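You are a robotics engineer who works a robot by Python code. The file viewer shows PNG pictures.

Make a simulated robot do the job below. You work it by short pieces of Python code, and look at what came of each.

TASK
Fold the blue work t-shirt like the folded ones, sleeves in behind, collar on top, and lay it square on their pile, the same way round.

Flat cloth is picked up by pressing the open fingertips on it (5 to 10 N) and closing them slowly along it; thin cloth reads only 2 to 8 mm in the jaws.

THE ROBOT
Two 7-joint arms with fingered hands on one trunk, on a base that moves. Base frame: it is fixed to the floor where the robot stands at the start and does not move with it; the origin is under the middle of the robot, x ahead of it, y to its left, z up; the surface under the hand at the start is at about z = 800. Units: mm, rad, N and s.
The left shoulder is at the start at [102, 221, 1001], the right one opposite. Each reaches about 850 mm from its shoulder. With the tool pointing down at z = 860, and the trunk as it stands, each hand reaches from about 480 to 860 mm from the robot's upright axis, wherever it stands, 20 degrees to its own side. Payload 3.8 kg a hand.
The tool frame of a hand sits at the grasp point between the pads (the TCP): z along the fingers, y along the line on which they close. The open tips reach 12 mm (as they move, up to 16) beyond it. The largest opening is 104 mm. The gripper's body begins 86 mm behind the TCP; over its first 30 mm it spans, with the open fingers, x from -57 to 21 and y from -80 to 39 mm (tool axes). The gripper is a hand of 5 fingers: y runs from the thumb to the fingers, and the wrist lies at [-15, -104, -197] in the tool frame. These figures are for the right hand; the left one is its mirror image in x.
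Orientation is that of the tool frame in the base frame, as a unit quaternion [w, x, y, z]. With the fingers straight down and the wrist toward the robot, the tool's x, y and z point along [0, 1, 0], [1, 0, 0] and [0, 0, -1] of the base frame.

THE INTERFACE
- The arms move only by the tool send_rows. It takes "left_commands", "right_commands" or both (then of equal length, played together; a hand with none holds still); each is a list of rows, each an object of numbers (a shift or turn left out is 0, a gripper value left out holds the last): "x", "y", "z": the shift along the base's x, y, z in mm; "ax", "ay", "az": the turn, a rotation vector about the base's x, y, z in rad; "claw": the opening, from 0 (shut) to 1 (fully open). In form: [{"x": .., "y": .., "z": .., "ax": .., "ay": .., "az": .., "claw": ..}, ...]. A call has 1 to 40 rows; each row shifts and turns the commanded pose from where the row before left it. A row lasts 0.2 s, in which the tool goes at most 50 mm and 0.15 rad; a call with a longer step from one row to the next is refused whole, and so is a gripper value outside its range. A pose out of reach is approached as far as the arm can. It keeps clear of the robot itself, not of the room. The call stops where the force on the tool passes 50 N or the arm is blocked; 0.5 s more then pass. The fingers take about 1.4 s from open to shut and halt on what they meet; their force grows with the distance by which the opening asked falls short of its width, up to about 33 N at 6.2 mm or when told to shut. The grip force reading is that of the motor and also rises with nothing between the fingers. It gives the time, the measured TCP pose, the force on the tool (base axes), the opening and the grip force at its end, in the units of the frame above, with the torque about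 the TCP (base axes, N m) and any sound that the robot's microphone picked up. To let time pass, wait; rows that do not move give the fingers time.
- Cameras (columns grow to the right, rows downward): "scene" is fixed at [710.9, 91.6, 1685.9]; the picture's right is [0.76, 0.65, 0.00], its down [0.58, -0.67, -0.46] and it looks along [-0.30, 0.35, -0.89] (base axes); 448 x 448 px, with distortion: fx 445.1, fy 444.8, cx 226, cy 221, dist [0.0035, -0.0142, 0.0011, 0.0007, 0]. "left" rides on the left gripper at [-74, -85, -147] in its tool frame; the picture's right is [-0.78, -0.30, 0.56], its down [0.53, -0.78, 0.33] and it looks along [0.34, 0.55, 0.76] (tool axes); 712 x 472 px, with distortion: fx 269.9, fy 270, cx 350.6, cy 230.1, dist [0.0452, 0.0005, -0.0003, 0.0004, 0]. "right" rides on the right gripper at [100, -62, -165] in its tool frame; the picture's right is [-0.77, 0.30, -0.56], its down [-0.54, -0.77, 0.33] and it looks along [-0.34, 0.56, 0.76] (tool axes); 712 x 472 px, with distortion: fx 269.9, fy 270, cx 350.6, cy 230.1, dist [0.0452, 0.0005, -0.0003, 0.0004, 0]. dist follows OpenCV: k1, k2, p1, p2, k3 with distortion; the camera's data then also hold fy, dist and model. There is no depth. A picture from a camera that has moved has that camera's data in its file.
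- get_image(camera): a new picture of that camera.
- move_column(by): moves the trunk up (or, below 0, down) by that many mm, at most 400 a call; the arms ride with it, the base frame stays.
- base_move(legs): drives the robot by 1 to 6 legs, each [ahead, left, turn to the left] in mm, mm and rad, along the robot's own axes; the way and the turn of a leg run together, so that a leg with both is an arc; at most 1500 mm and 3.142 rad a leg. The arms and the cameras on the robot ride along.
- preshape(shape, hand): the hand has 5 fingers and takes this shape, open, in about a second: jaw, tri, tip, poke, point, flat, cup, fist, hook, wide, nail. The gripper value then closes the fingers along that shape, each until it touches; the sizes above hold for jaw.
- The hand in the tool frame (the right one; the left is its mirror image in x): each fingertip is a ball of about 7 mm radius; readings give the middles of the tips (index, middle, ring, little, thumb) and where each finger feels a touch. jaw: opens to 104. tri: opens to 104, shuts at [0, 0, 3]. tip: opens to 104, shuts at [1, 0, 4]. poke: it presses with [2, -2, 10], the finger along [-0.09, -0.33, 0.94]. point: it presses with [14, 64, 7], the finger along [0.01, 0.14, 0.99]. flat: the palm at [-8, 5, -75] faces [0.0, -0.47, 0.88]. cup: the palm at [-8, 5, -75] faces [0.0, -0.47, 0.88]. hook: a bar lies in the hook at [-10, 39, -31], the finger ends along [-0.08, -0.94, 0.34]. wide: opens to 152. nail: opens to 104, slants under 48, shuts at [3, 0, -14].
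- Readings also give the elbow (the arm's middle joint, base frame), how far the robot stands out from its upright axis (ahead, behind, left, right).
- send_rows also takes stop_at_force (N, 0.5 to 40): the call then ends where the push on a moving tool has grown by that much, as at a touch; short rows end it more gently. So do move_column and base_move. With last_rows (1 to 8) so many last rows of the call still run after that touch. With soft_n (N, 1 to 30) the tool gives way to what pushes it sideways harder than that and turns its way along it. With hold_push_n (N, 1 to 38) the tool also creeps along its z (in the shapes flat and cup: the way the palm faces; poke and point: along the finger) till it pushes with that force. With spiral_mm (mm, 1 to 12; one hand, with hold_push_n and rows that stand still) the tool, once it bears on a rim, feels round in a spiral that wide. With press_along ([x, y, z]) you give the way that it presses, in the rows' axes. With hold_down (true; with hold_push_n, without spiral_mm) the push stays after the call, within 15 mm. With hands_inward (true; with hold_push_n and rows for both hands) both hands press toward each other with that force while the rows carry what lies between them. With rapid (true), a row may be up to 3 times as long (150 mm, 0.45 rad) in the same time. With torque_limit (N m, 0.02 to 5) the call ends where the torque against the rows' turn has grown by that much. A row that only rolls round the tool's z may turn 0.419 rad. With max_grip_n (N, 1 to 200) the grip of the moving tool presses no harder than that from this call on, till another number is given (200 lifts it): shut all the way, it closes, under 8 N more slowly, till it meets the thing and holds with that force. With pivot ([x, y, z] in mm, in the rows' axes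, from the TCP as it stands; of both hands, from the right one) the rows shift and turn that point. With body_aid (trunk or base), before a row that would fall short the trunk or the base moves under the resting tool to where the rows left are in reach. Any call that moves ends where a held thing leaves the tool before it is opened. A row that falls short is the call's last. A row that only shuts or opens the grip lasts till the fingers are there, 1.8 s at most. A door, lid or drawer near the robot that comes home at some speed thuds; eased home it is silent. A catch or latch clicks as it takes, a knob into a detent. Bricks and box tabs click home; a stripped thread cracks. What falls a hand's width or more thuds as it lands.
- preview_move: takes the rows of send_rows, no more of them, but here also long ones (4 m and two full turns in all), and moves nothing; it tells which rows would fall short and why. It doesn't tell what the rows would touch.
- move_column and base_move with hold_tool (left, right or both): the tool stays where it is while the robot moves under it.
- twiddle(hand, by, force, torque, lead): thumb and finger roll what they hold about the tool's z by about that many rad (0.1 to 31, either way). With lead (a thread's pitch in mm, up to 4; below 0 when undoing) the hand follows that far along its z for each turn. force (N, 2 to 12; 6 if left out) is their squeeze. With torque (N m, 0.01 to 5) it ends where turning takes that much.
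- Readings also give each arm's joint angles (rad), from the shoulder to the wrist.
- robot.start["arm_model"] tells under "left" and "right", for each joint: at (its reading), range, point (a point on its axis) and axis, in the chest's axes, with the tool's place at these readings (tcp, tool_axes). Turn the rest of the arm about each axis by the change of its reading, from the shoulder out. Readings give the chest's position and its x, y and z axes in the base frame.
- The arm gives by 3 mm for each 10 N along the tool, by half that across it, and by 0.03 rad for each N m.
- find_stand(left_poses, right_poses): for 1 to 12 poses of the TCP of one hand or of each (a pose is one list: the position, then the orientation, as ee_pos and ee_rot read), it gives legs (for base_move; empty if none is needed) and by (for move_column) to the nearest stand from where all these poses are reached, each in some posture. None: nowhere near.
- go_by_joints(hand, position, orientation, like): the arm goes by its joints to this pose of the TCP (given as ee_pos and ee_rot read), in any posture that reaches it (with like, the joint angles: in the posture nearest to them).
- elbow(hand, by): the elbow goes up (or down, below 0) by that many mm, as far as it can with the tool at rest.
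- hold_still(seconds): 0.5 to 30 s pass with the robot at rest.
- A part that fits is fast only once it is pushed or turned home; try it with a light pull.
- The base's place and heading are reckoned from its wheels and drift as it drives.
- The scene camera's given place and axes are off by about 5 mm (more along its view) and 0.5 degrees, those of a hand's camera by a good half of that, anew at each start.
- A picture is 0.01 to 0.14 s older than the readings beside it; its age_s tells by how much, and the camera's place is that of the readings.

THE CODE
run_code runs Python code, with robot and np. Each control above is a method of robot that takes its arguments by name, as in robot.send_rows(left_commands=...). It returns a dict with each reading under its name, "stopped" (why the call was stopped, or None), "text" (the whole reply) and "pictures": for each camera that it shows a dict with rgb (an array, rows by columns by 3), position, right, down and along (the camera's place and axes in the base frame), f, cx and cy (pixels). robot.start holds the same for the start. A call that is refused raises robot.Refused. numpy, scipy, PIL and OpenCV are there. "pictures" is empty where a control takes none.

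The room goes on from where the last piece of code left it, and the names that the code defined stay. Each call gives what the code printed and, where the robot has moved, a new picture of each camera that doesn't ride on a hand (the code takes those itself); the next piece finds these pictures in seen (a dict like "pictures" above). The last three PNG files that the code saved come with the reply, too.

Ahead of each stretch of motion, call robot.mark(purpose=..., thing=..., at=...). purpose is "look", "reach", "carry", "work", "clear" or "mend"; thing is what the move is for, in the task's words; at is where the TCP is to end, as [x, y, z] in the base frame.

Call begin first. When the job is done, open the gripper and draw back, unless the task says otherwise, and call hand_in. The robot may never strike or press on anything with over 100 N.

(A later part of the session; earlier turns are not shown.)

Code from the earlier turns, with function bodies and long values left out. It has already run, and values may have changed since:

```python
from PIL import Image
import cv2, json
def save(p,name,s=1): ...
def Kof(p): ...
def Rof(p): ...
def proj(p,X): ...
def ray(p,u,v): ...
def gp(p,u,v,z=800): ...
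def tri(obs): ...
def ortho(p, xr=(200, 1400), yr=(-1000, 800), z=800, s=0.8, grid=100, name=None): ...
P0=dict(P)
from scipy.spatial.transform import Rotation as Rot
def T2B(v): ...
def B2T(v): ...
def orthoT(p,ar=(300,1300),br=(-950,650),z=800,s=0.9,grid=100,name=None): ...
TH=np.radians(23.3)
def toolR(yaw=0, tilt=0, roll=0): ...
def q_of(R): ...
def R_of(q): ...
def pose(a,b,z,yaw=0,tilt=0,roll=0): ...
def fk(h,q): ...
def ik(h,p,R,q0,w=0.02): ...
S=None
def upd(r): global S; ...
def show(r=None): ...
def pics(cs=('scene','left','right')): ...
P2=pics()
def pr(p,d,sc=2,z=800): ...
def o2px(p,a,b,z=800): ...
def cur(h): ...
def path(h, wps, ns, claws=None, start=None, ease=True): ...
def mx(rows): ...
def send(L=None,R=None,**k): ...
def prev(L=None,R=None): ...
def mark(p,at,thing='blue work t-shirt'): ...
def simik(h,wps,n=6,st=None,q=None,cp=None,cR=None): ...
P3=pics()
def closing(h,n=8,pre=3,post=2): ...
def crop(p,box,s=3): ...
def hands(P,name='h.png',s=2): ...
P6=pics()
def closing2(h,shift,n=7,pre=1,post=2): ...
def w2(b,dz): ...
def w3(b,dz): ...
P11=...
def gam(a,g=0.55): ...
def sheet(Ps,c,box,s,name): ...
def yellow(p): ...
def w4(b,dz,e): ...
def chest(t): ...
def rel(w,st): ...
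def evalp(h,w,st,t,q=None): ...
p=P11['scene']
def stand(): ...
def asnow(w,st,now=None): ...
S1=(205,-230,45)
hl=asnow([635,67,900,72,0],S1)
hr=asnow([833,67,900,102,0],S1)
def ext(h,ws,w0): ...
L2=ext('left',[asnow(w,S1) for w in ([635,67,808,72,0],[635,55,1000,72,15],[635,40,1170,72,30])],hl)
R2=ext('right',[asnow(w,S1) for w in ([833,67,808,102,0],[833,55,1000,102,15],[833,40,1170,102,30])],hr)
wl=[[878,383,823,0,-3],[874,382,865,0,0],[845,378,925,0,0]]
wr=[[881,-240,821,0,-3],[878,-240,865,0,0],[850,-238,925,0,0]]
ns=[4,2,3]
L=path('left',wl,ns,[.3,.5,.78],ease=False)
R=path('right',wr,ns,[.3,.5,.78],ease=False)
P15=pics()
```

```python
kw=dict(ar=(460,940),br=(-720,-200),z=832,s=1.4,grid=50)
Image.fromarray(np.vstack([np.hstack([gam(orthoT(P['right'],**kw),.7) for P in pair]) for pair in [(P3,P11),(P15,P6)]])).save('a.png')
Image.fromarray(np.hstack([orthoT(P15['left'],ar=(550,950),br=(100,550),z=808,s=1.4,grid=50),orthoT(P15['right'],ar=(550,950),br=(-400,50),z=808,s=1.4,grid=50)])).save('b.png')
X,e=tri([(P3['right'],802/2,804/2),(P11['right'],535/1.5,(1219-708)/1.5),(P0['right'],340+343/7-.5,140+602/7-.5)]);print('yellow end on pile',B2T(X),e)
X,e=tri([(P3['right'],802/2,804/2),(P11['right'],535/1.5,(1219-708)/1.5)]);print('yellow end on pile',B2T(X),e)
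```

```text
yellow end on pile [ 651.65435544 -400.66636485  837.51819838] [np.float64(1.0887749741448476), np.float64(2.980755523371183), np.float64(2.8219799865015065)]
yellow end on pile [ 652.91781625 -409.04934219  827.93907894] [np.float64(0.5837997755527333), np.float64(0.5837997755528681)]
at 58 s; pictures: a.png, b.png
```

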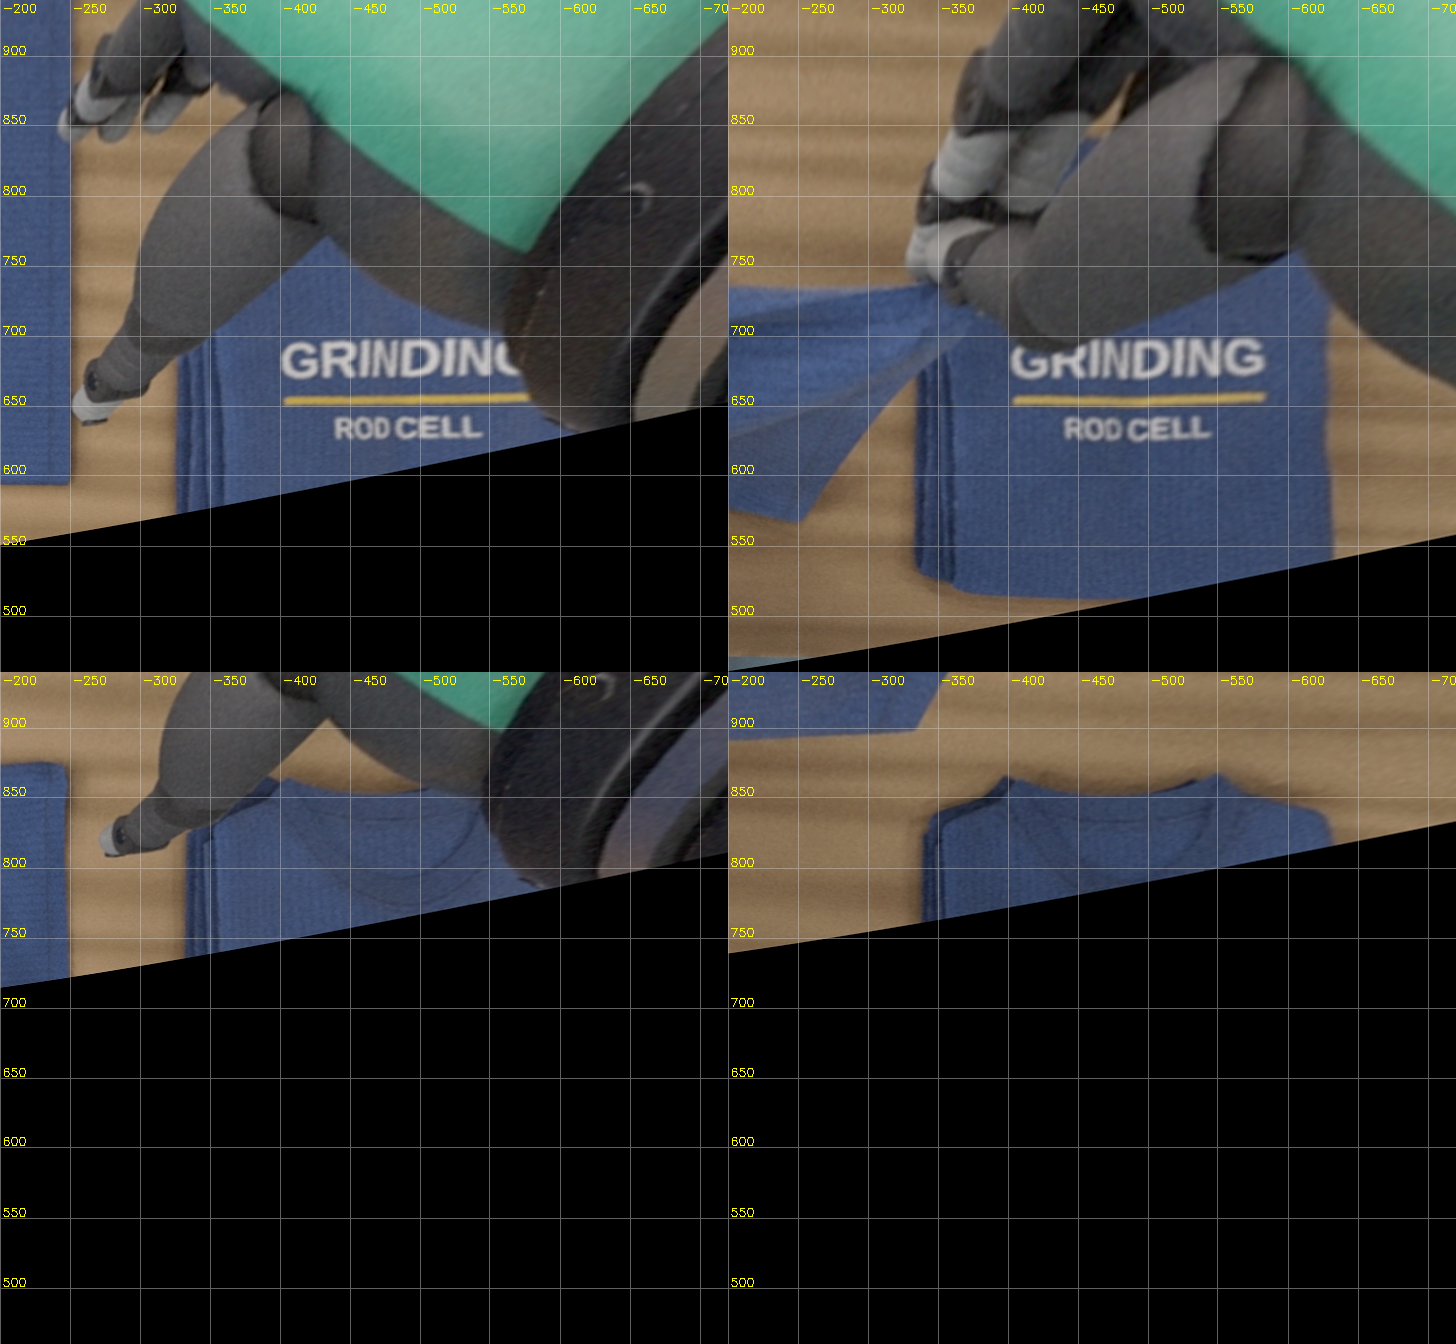

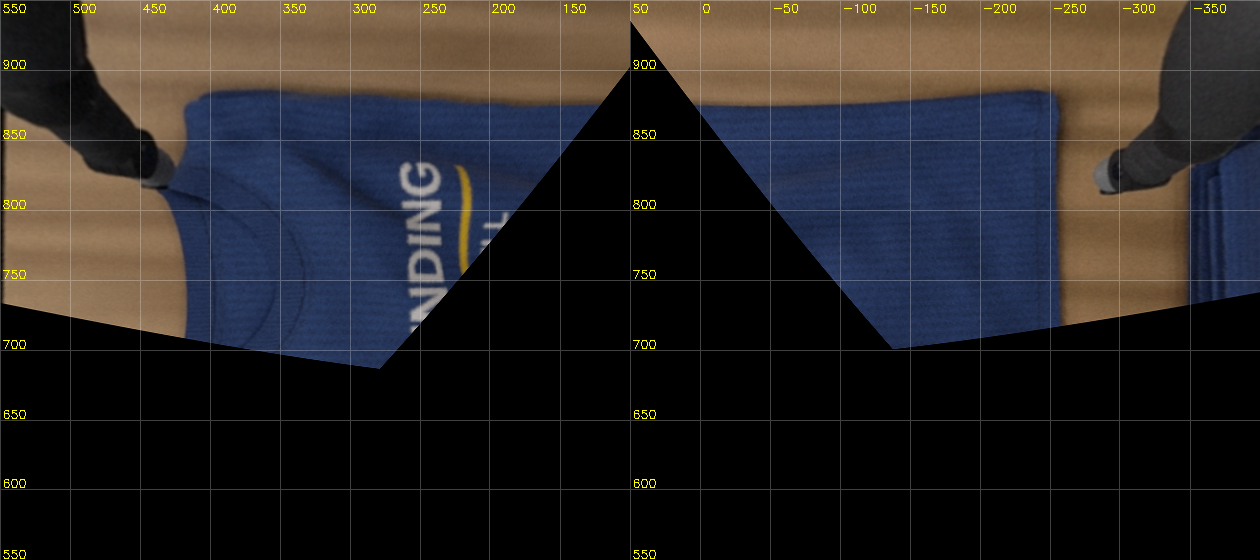

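```python
def leg(to):
    now=stand();th=np.radians(to[2]-now[2])
    d=Rot.from_euler('z',-now[2]-np.degrees(th)/2,degrees=True).apply([to[0]-now[0],to[1]-now[1],0])
    k=1 if abs(th)<1e-4 else (th/2)/np.sin(th/2)
    return [float(d[0]*k),float(d[1]*k),float(th)]
mark('reach',[836,75,812])
r=upd(robot.base_move(legs=[leg(S1)]));show()
P16=pics()
p=pose(836,72,905,102)
r=upd(robot.go_by_joints(hand='right',position=p[:3],orientation=p[3:],like=[1.3,0.7,-0.6,1.3,1.45,-1.45,-0.7]));show()
P17=pics()
hands(P17);save(P17['scene'],'s.png',2)
orthoT(P17['right'],ar=(500,1000),br=(-200,500),z=812,s=1.6,grid=50,name='a.png')
```

```text
t 60.7 stopped None
left T [495.3 446.8 925.6] yaw,tilt,roll [43.9 -0.1 -0.1] F [-0.  -0.3 -0.3] w 81.8 g 0.0 q [-0.67  2.39  0.75  1.41  1.75 -0.77  0.58] elb [ 116.  247. 1182.]
right T [925.4   4.7 925.7] yaw,tilt,roll [43.4 -0.3 -0.1] F [-0.3  0.1 -0.2] w 80.2 g 0.0 q [-0.64  2.37  0.66  1.35  1.87 -0.74  0.44] elb [ 679. -345. 1184.]
base [ 202.1 -231.4    0. ] 43.8 chest [ 232. -206. 1071.] [ 0.376  0.894 -0.244] [-149.0, 307.0] [760.0, 360.0, 480.0, 490.0]
t 65.6 stopped None
left T [495.2 447.6 925.4] yaw,tilt,roll [43.9 -0.1 -0.1] F [-0.2  0.2  0.1] w 81.8 g 0.0 q [-0.67  2.39  0.75  1.41  1.75 -0.77  0.58] elb [ 116.  248. 1183.]
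right T [835.7  72.  905.1] yaw,tilt,roll [101.7  -0.    0. ] F [-0.3  0.3  0.6] w 80.5 g 0.0 q [ 1.42  0.58 -0.66  1.12  1.36 -1.5  -0.69] elb [ 688. -275.  986.]
base [ 202.  -231.2    0. ] 43.8 chest [ 231. -206. 1072.] [ 0.376  0.894 -0.243] [-149.0, 307.0] [760.0, 360.0, 480.0, 440.0]
at 66 s; pictures: scene, h.png, s.png, a.png
```

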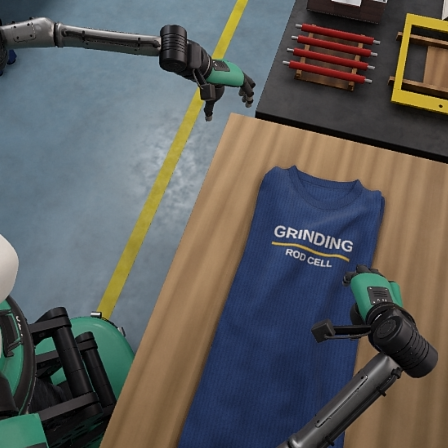

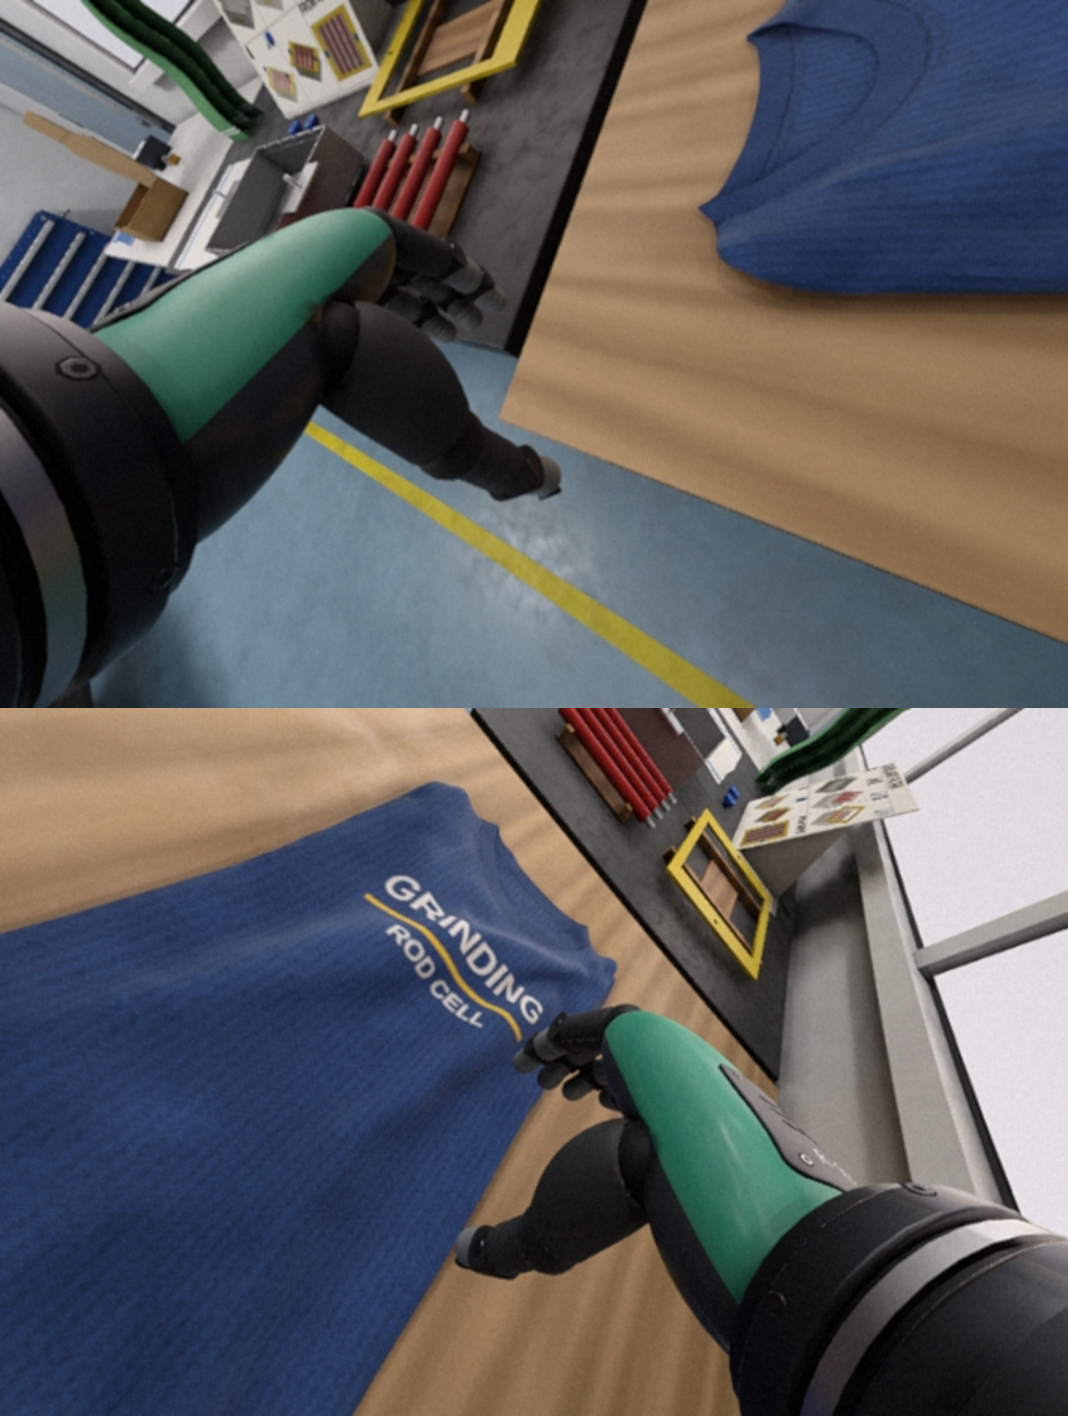

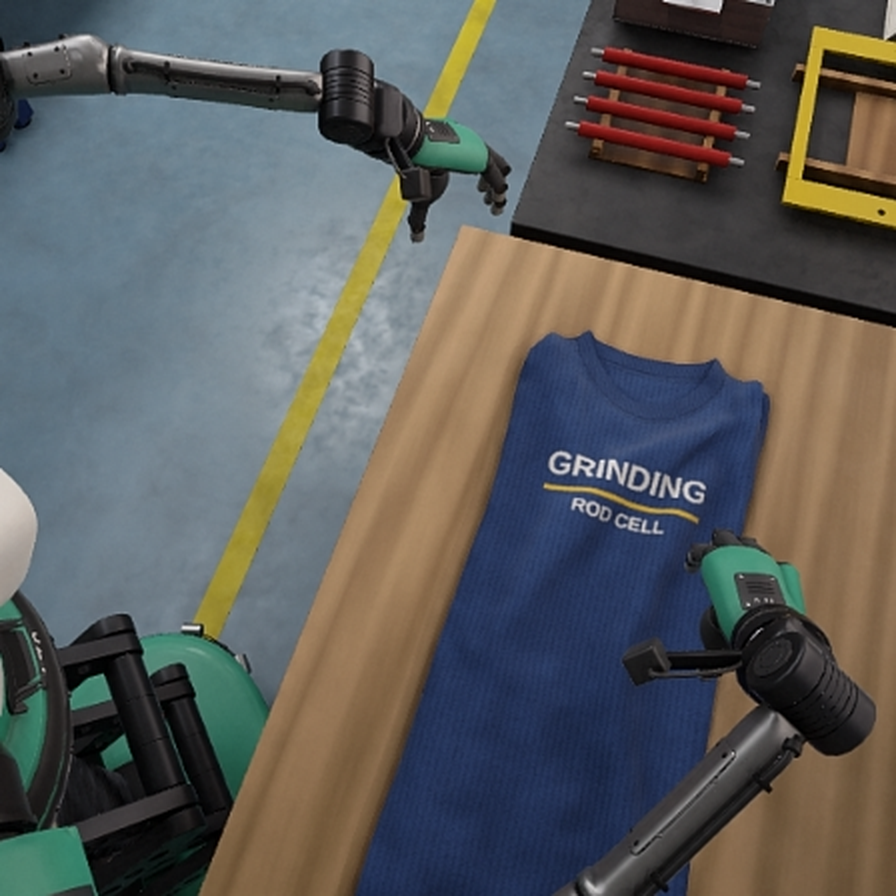

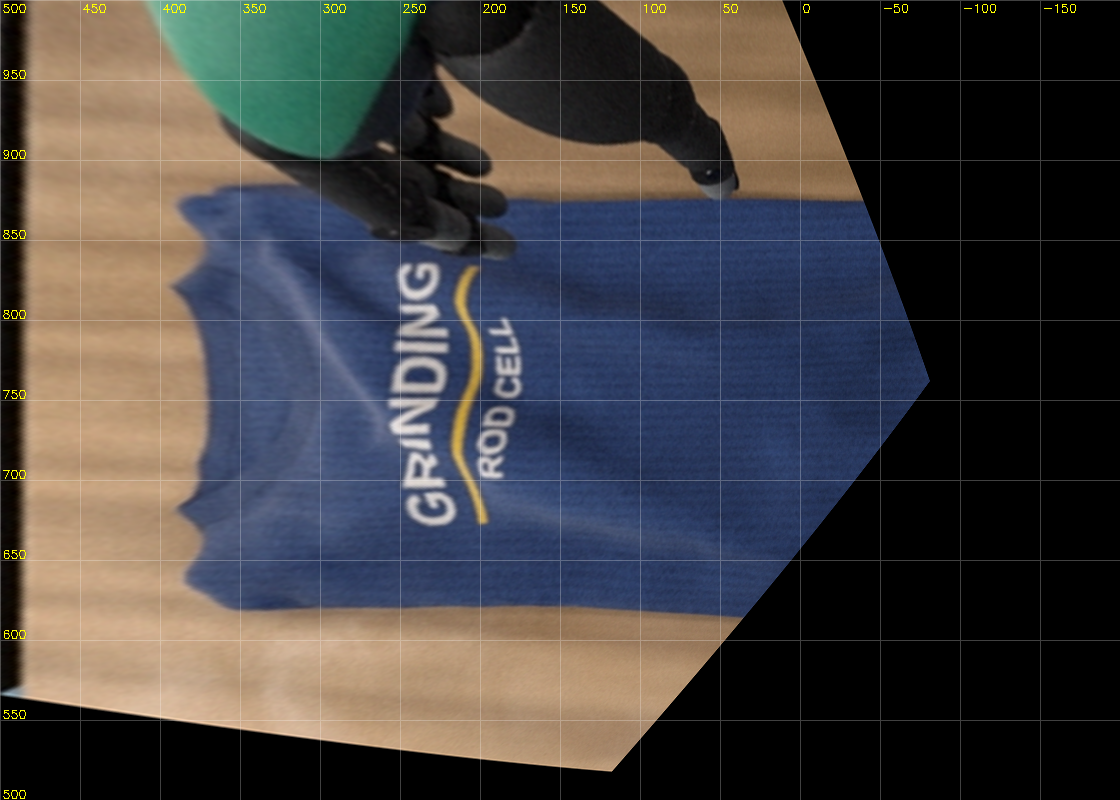

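```python
def tips(h,r=None):
    r=r or S
    return np.array(r[h+'_ee_pos'])+np.array(r[h+'_fingertips'])@R_of(r[h+'_ee_rot']).T
def overlay(p,pts,box,s=6):
    im=gam(crop(p,box,s),.6).copy()
    u,v=proj(p,np.array(pts))
    for a,b in zip(u,v): cv2.circle(im,(int((a-box[0]+.5)*s),int((b-box[1]+.5)*s)),4,(255,0,0),-1)
    return im
pts=list(tips('left'))+list(tips('right'))+[P17['left']['position'],P17['right']['position']]
Image.fromarray(np.hstack([overlay(P17['scene'],pts,(170,40,280,160)),overlay(P17['scene'],pts,(300,240,410,360))])).save('a.png')
Image.fromarray(np.hstack([overlay(P17['left'],tips('left'),(250,150,420,350),4),overlay(P17['right'],tips('right'),(270,190,440,390),4)])).save('b.png')
orthoT(P17['left'],ar=(400,950),br=(100,650),z=800,s=1.6,grid=50,name='c.png')
pr(P17['scene'],dict(corner=(462,226)))
pr(P17['left'],dict(corner=(500,417)),sc=1.5)
pr(P2['left'],dict(corner=(978,714)))
```

```text
corner [470.4 550.6]; 
corner [472.6 548.4]; 
corner [468.5 552.9];
at 66 s; pictures: a.png, b.png, c.png
```

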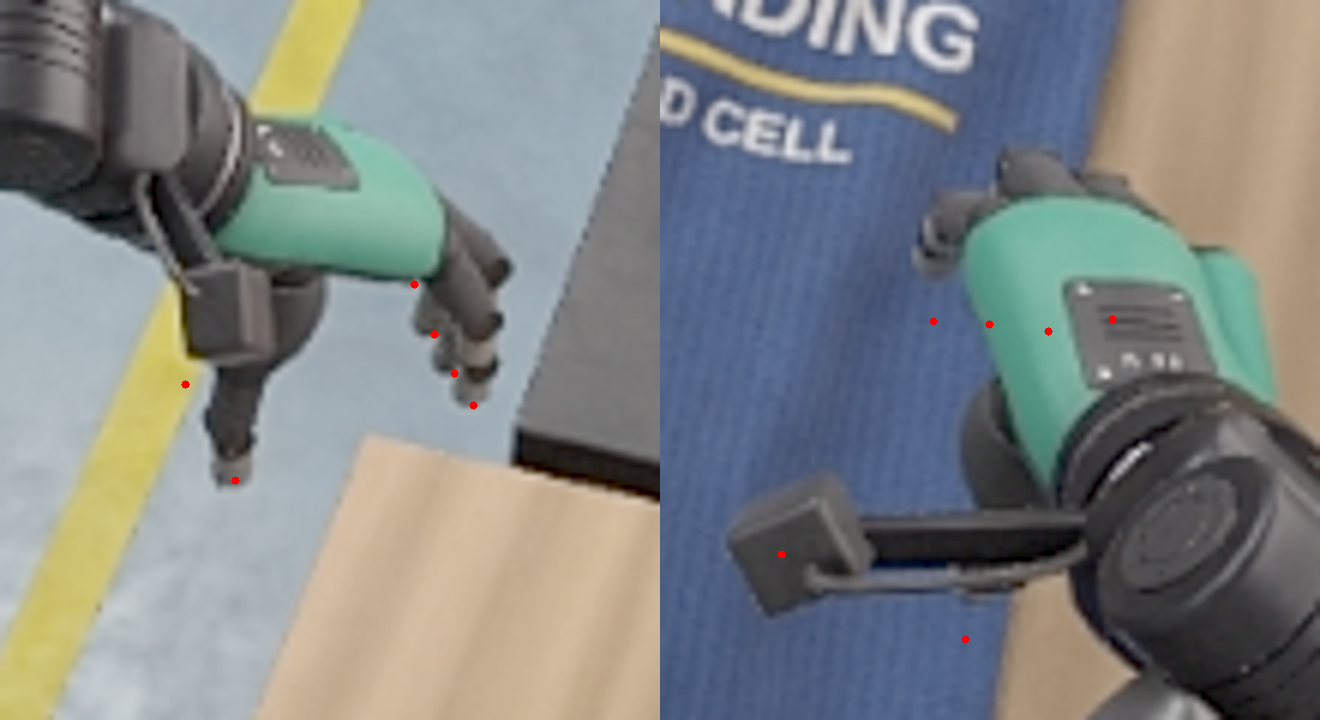

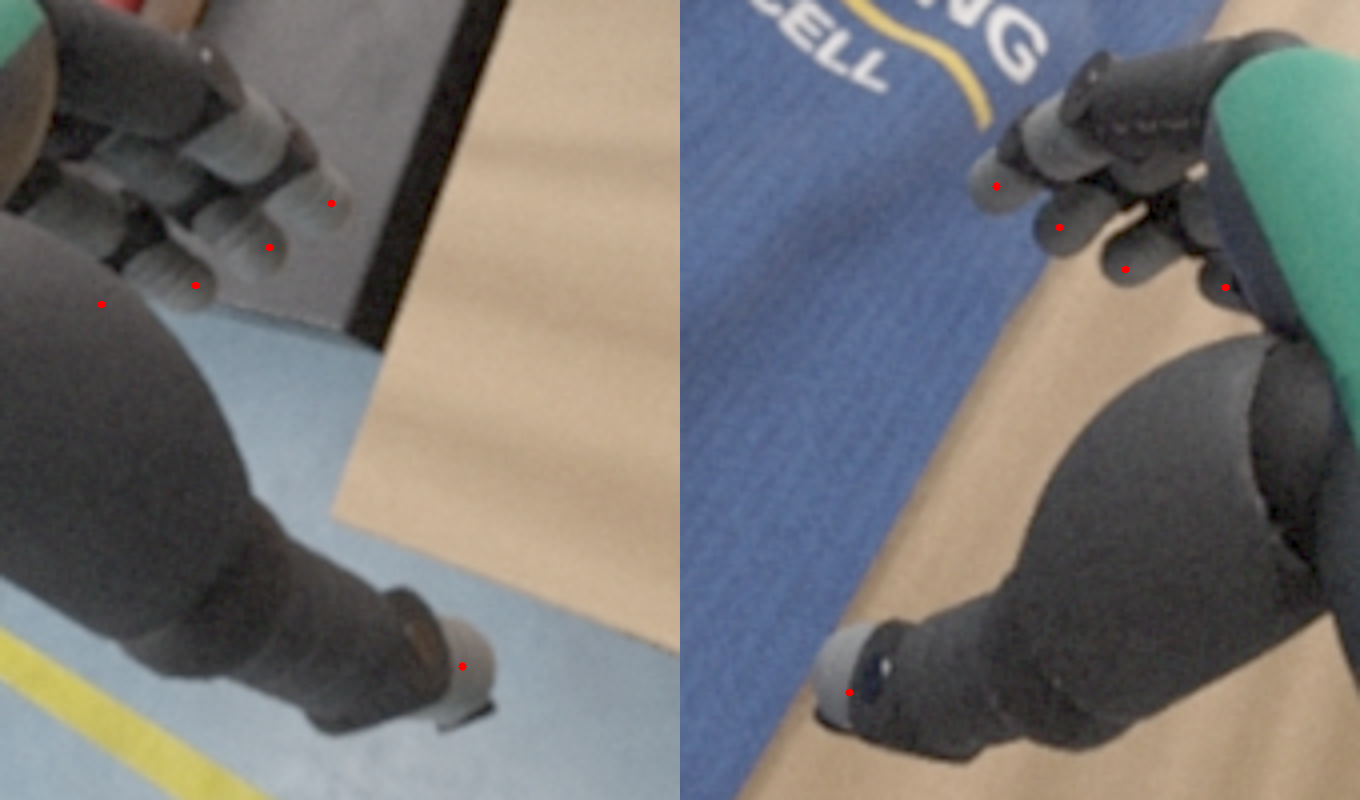

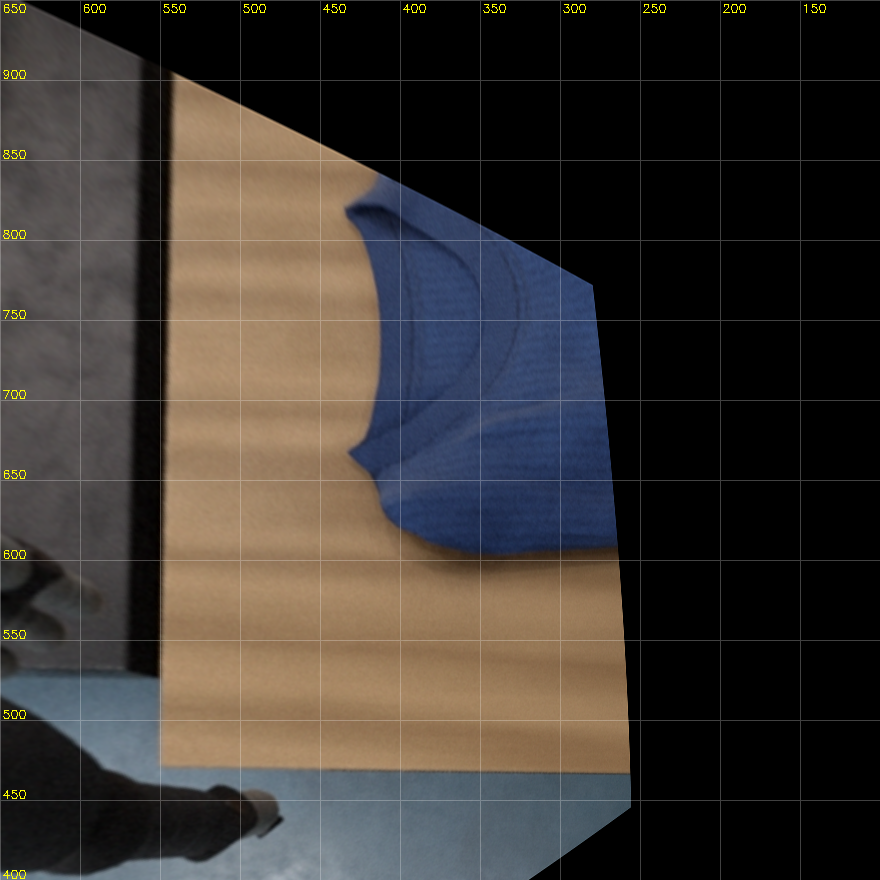

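```python
mark('reach',[640,73,812])
p=pose(632,73,905,72)
r=upd(robot.go_by_joints(hand='left',position=p[:3],orientation=p[3:],like=[2.05,0.0,-1.8,1.55,1.2,-1.7,2.0]));show()
P18=pics()
pts=list(tips('left'))+list(tips('right'))+[P18['left']['position'],P18['right']['position']]
Image.fromarray(overlay(P18['scene'],pts,(170,200,420,420),5)).save('a.png')
Image.fromarray(np.hstack([orthoT(P18[c],ar=(500,1000),br=(-150,450),z=812,s=1.2,grid=50) for c in ['left','right']])).save('b.png')
```

```text
t 71.6 stopped None
left T [631.4  72.8 905. ] yaw,tilt,roll [72.1 -0.1  0.1] F [-0.1 -0.3  0.3] w 81.8 g 0.1 q [ 2.05  0.06 -1.68  1.57  1.22 -1.73  1.95] elb [ 320.  170. 1127.]
right T [835.9  71.7 905. ] yaw,tilt,roll [101.7  -0.    0. ] F [-0.2 -0.4  0.3] w 80.5 g 0.1 q [ 1.42  0.58 -0.65  1.13  1.36 -1.5  -0.69] elb [ 688. -275.  986.]
base [ 202.  -231.2    0. ] 43.8 chest [ 231. -206. 1071.] [ 0.376  0.894 -0.244] [-149.0, 307.0] [740.0, 360.0, 350.0, 440.0]
at 72 s; pictures: scene, a.png, b.png
```

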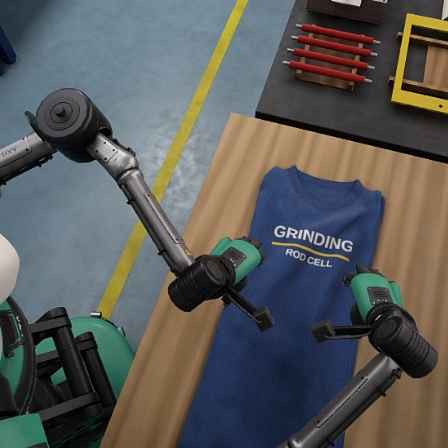

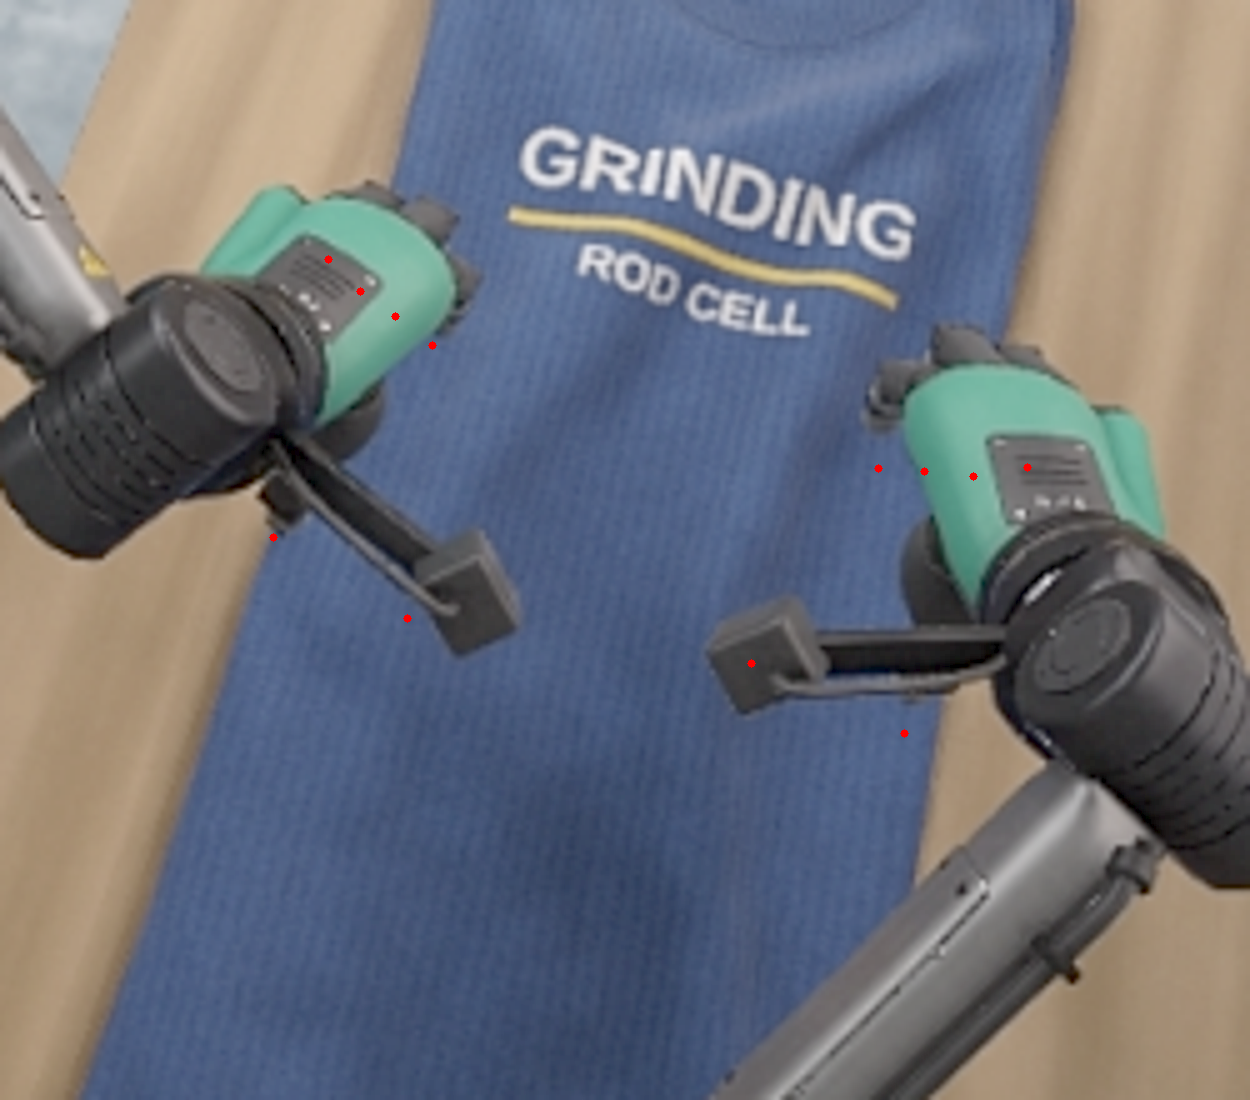

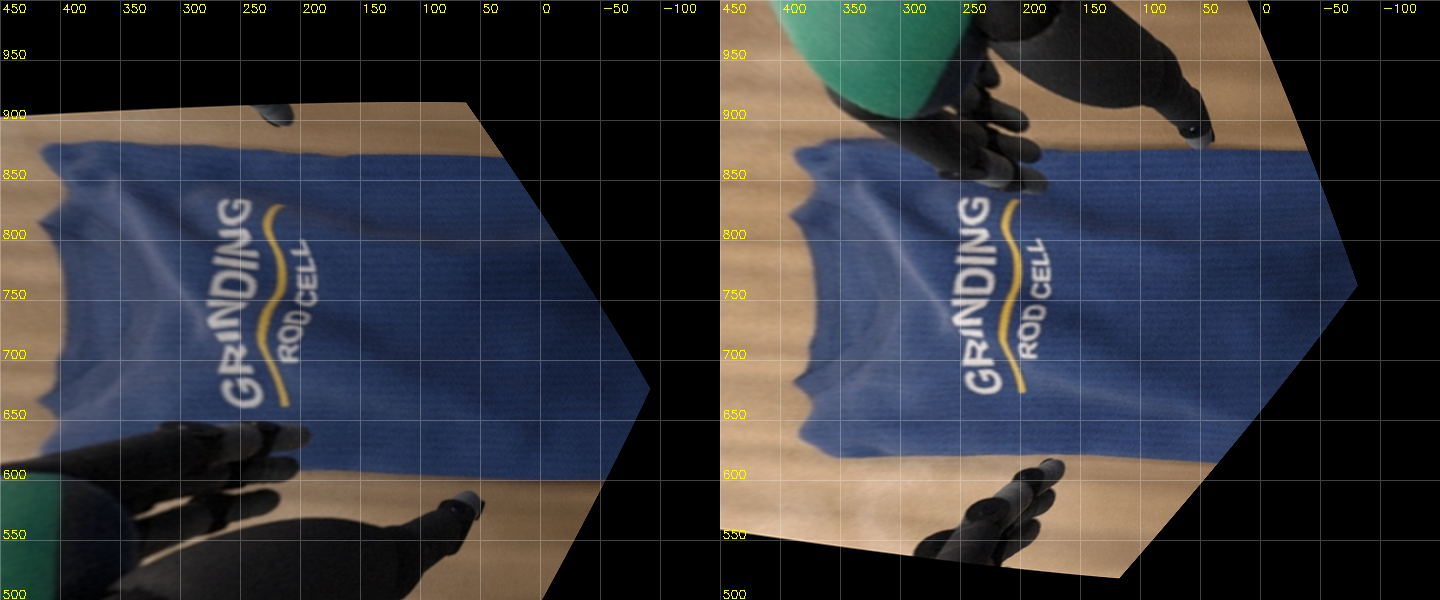

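```python
mark('reach',[638,68,812])
L=path('left',[[638,68,828,80,0]],[4]);R=path('right',[[838,58,828,96,0]],[4])
Lx=ext('left',[[638,68,805,80,0],[638,55,1000,78,15],[638,40,1170,74,30]],[638,68,828,80,0,0]);Rx=ext('right',[[838,58,805,96,0],[838,45,1000,96,15],[838,30,1170,98,30]],[838,58,828,96,0,0])
t=robot.preview_move(left_commands=L+Lx,right_commands=R+Rx)['text'];print(t)
if t.startswith('every'):
    send(L,R)
    r=send([{'x':0}]*6,[{'x':0}]*6,hold_push_n=9)
    P19=pics();hands(P19)
```

```text
every row is in reach
left fingertips at the last pose, as now bent (base frame): [[571.0, 333.0, 1190.0], [554.0, 331.0, 1191.0], [539.0, 327.0, 1194.0], [525.0, 317.0, 1205.0], [576.0, 249.0, 1143.0]]
right fingertips at the last pose, as now bent (base frame): [[730.0, 393.0, 1191.0], [744.0, 402.0, 1191.0], [760.0, 410.0, 1193.0], [777.0, 410.0, 1206.0], [779.0, 325.0, 1143.0]]
t 72.9 stopped None
left T [639.   68.3 827.5] yaw,tilt,roll [79.9 -0.   0. ] F [-0.1  0.4  0.3] w 81.8 g 0.2 q [ 1.93 -0.03 -1.78  1.46  1.16 -1.7   2.12] elb [ 341.  154. 1088.]
right T [837.9  58.6 828.4] yaw,tilt,roll [96.2 -0.1 -0.1] F [-0.5  0.4  0.4] w 80.5 g 0.1 q [ 1.23  0.65 -0.64  1.24  1.31 -1.35 -0.63] elb [ 680. -305.  946.]
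base [ 202.  -231.2    0. ] 43.8 chest [ 231. -205. 1071.] [ 0.376  0.894 -0.244] [-149.0, 307.0] [740.0, 360.0, 350.0, 460.0]
t 74.5 stopped None
left T [638.9  67.8 813.2] yaw,tilt,roll [80.   0.3 -0. ] F [-0.1 -0.2  6.5] w 81.8 g 0.0 q [ 1.9  -0.04 -1.8   1.45  1.13 -1.7   2.13] elb [ 343.  152. 1079.]
right T [838.1  57.7 806.9] yaw,tilt,roll [96.2 -0.1 -0.1] F [-0.1 -0.2  2.3] w 80.5 g 0.0 q [ 1.2   0.64 -0.64  1.22  1.3  -1.31 -0.66] elb [ 677. -307.  938.]
base [ 202.  -231.2    0. ] 43.8 chest [ 231. -206. 1071.] [ 0.376  0.894 -0.243] [-149.0, 307.0] [740.0, 360.0, 350.0, 460.0]
at 74 s; pictures: scene, h.png
```

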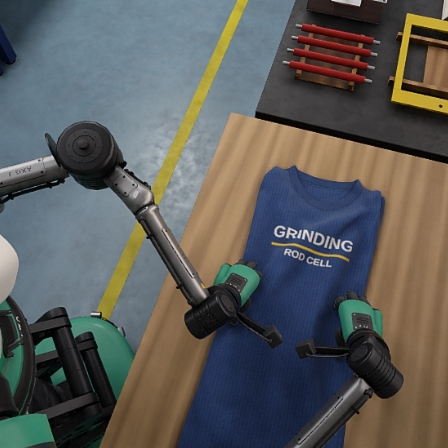

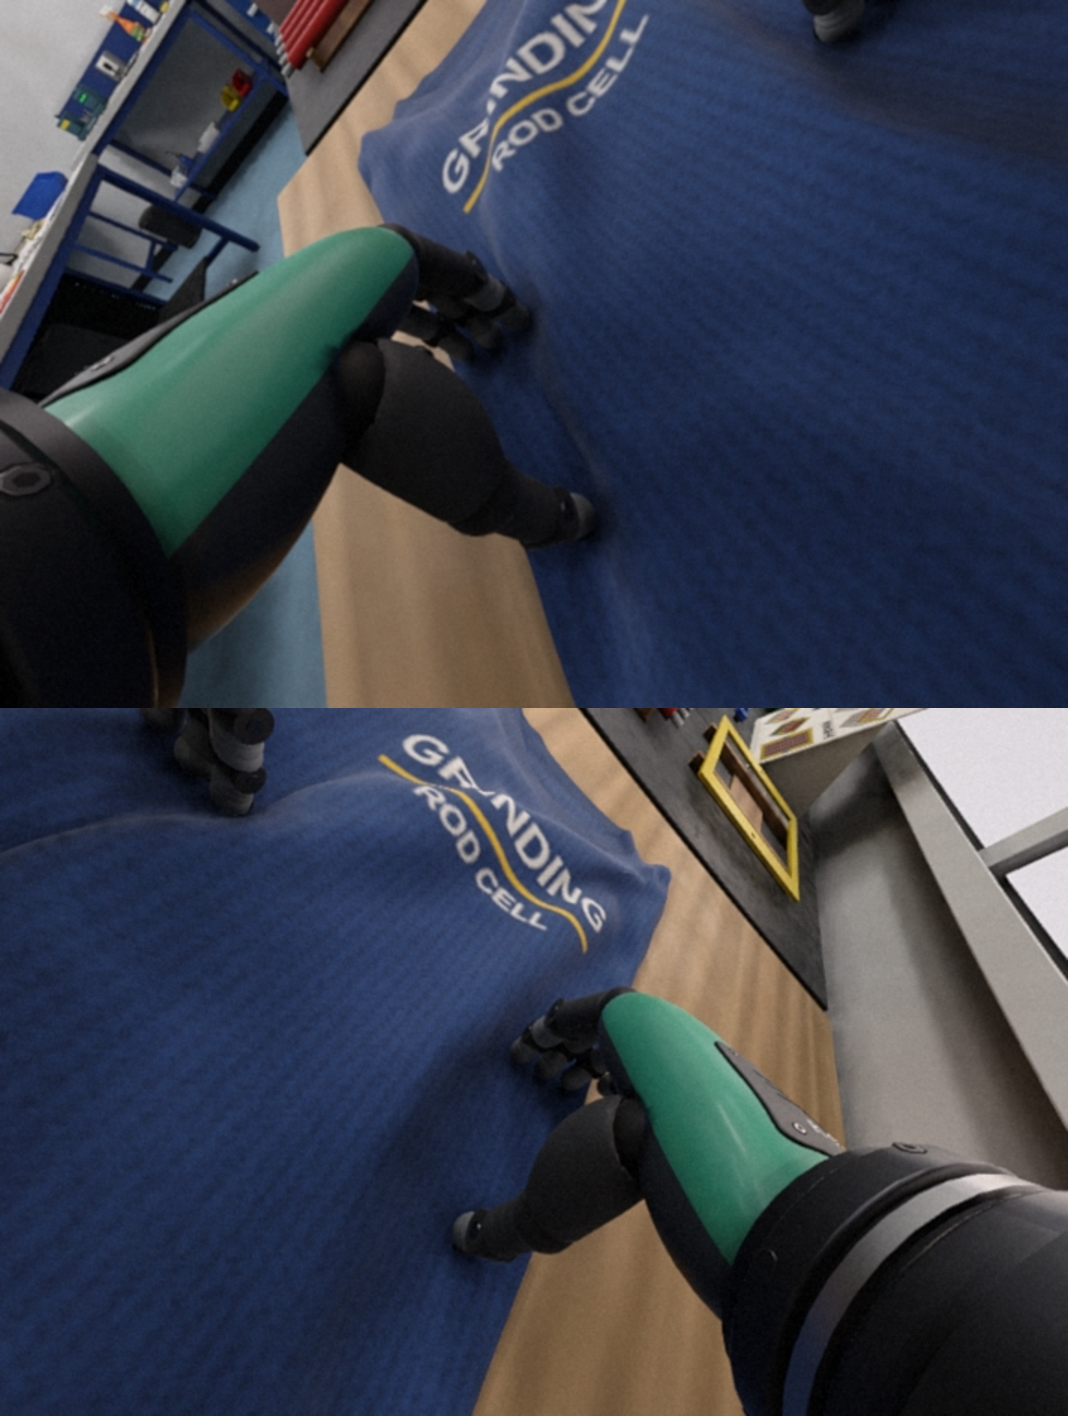

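```python
r=send(closing('left',n=12,pre=4),closing('right',n=12,pre=4),hold_push_n=9)
print(S['left_fingertips'],S['right_fingertips'])
P20=pics();hands(P20)
sheet([P19,P20],'right',(240,160,440,380),4,'a.png');sheet([P19,P20],'left',(260,160,460,380),4,'b.png')
```

```text
t 79.4 stopped None
left T [638.4  69.2 814.6] yaw,tilt,roll [80.3  0.2 -0.1] F [0.6 2.6 9.7] w 0.0 g 22.3 q [ 1.9  -0.04 -1.8   1.45  1.13 -1.7   2.13] elb [ 342.  153. 1079.]
right T [837.   59.6 807.6] yaw,tilt,roll [96.4  0.1 -0.4] F [-0.7  0.9  8.6] w 4.0 g 28.2 q [ 1.2   0.64 -0.64  1.22  1.3  -1.31 -0.66] elb [ 676. -305.  938.]
base [ 202.1 -231.1    0. ] 43.8 chest [ 229. -206. 1071.] [ 0.376  0.894 -0.243] [-149.0, 307.0] [720.0, 360.0, 350.0, 460.0]
[[-6.5, 4.9, 5.4], [11.3, 4.6, 4.9], [27.6, 0.1, 0.1], [42.0, 2.5, -11.8], [0.6, -18.7, 4.4]] [[5.8, 6.2, 3.8], [-10.7, 4.9, 4.5], [-27.4, -0.4, 1.4], [-42.4, 2.0, -11.8], [0.5, -15.9, 2.9]]
at 79 s; pictures: scene, h.png, a.png, b.png
```

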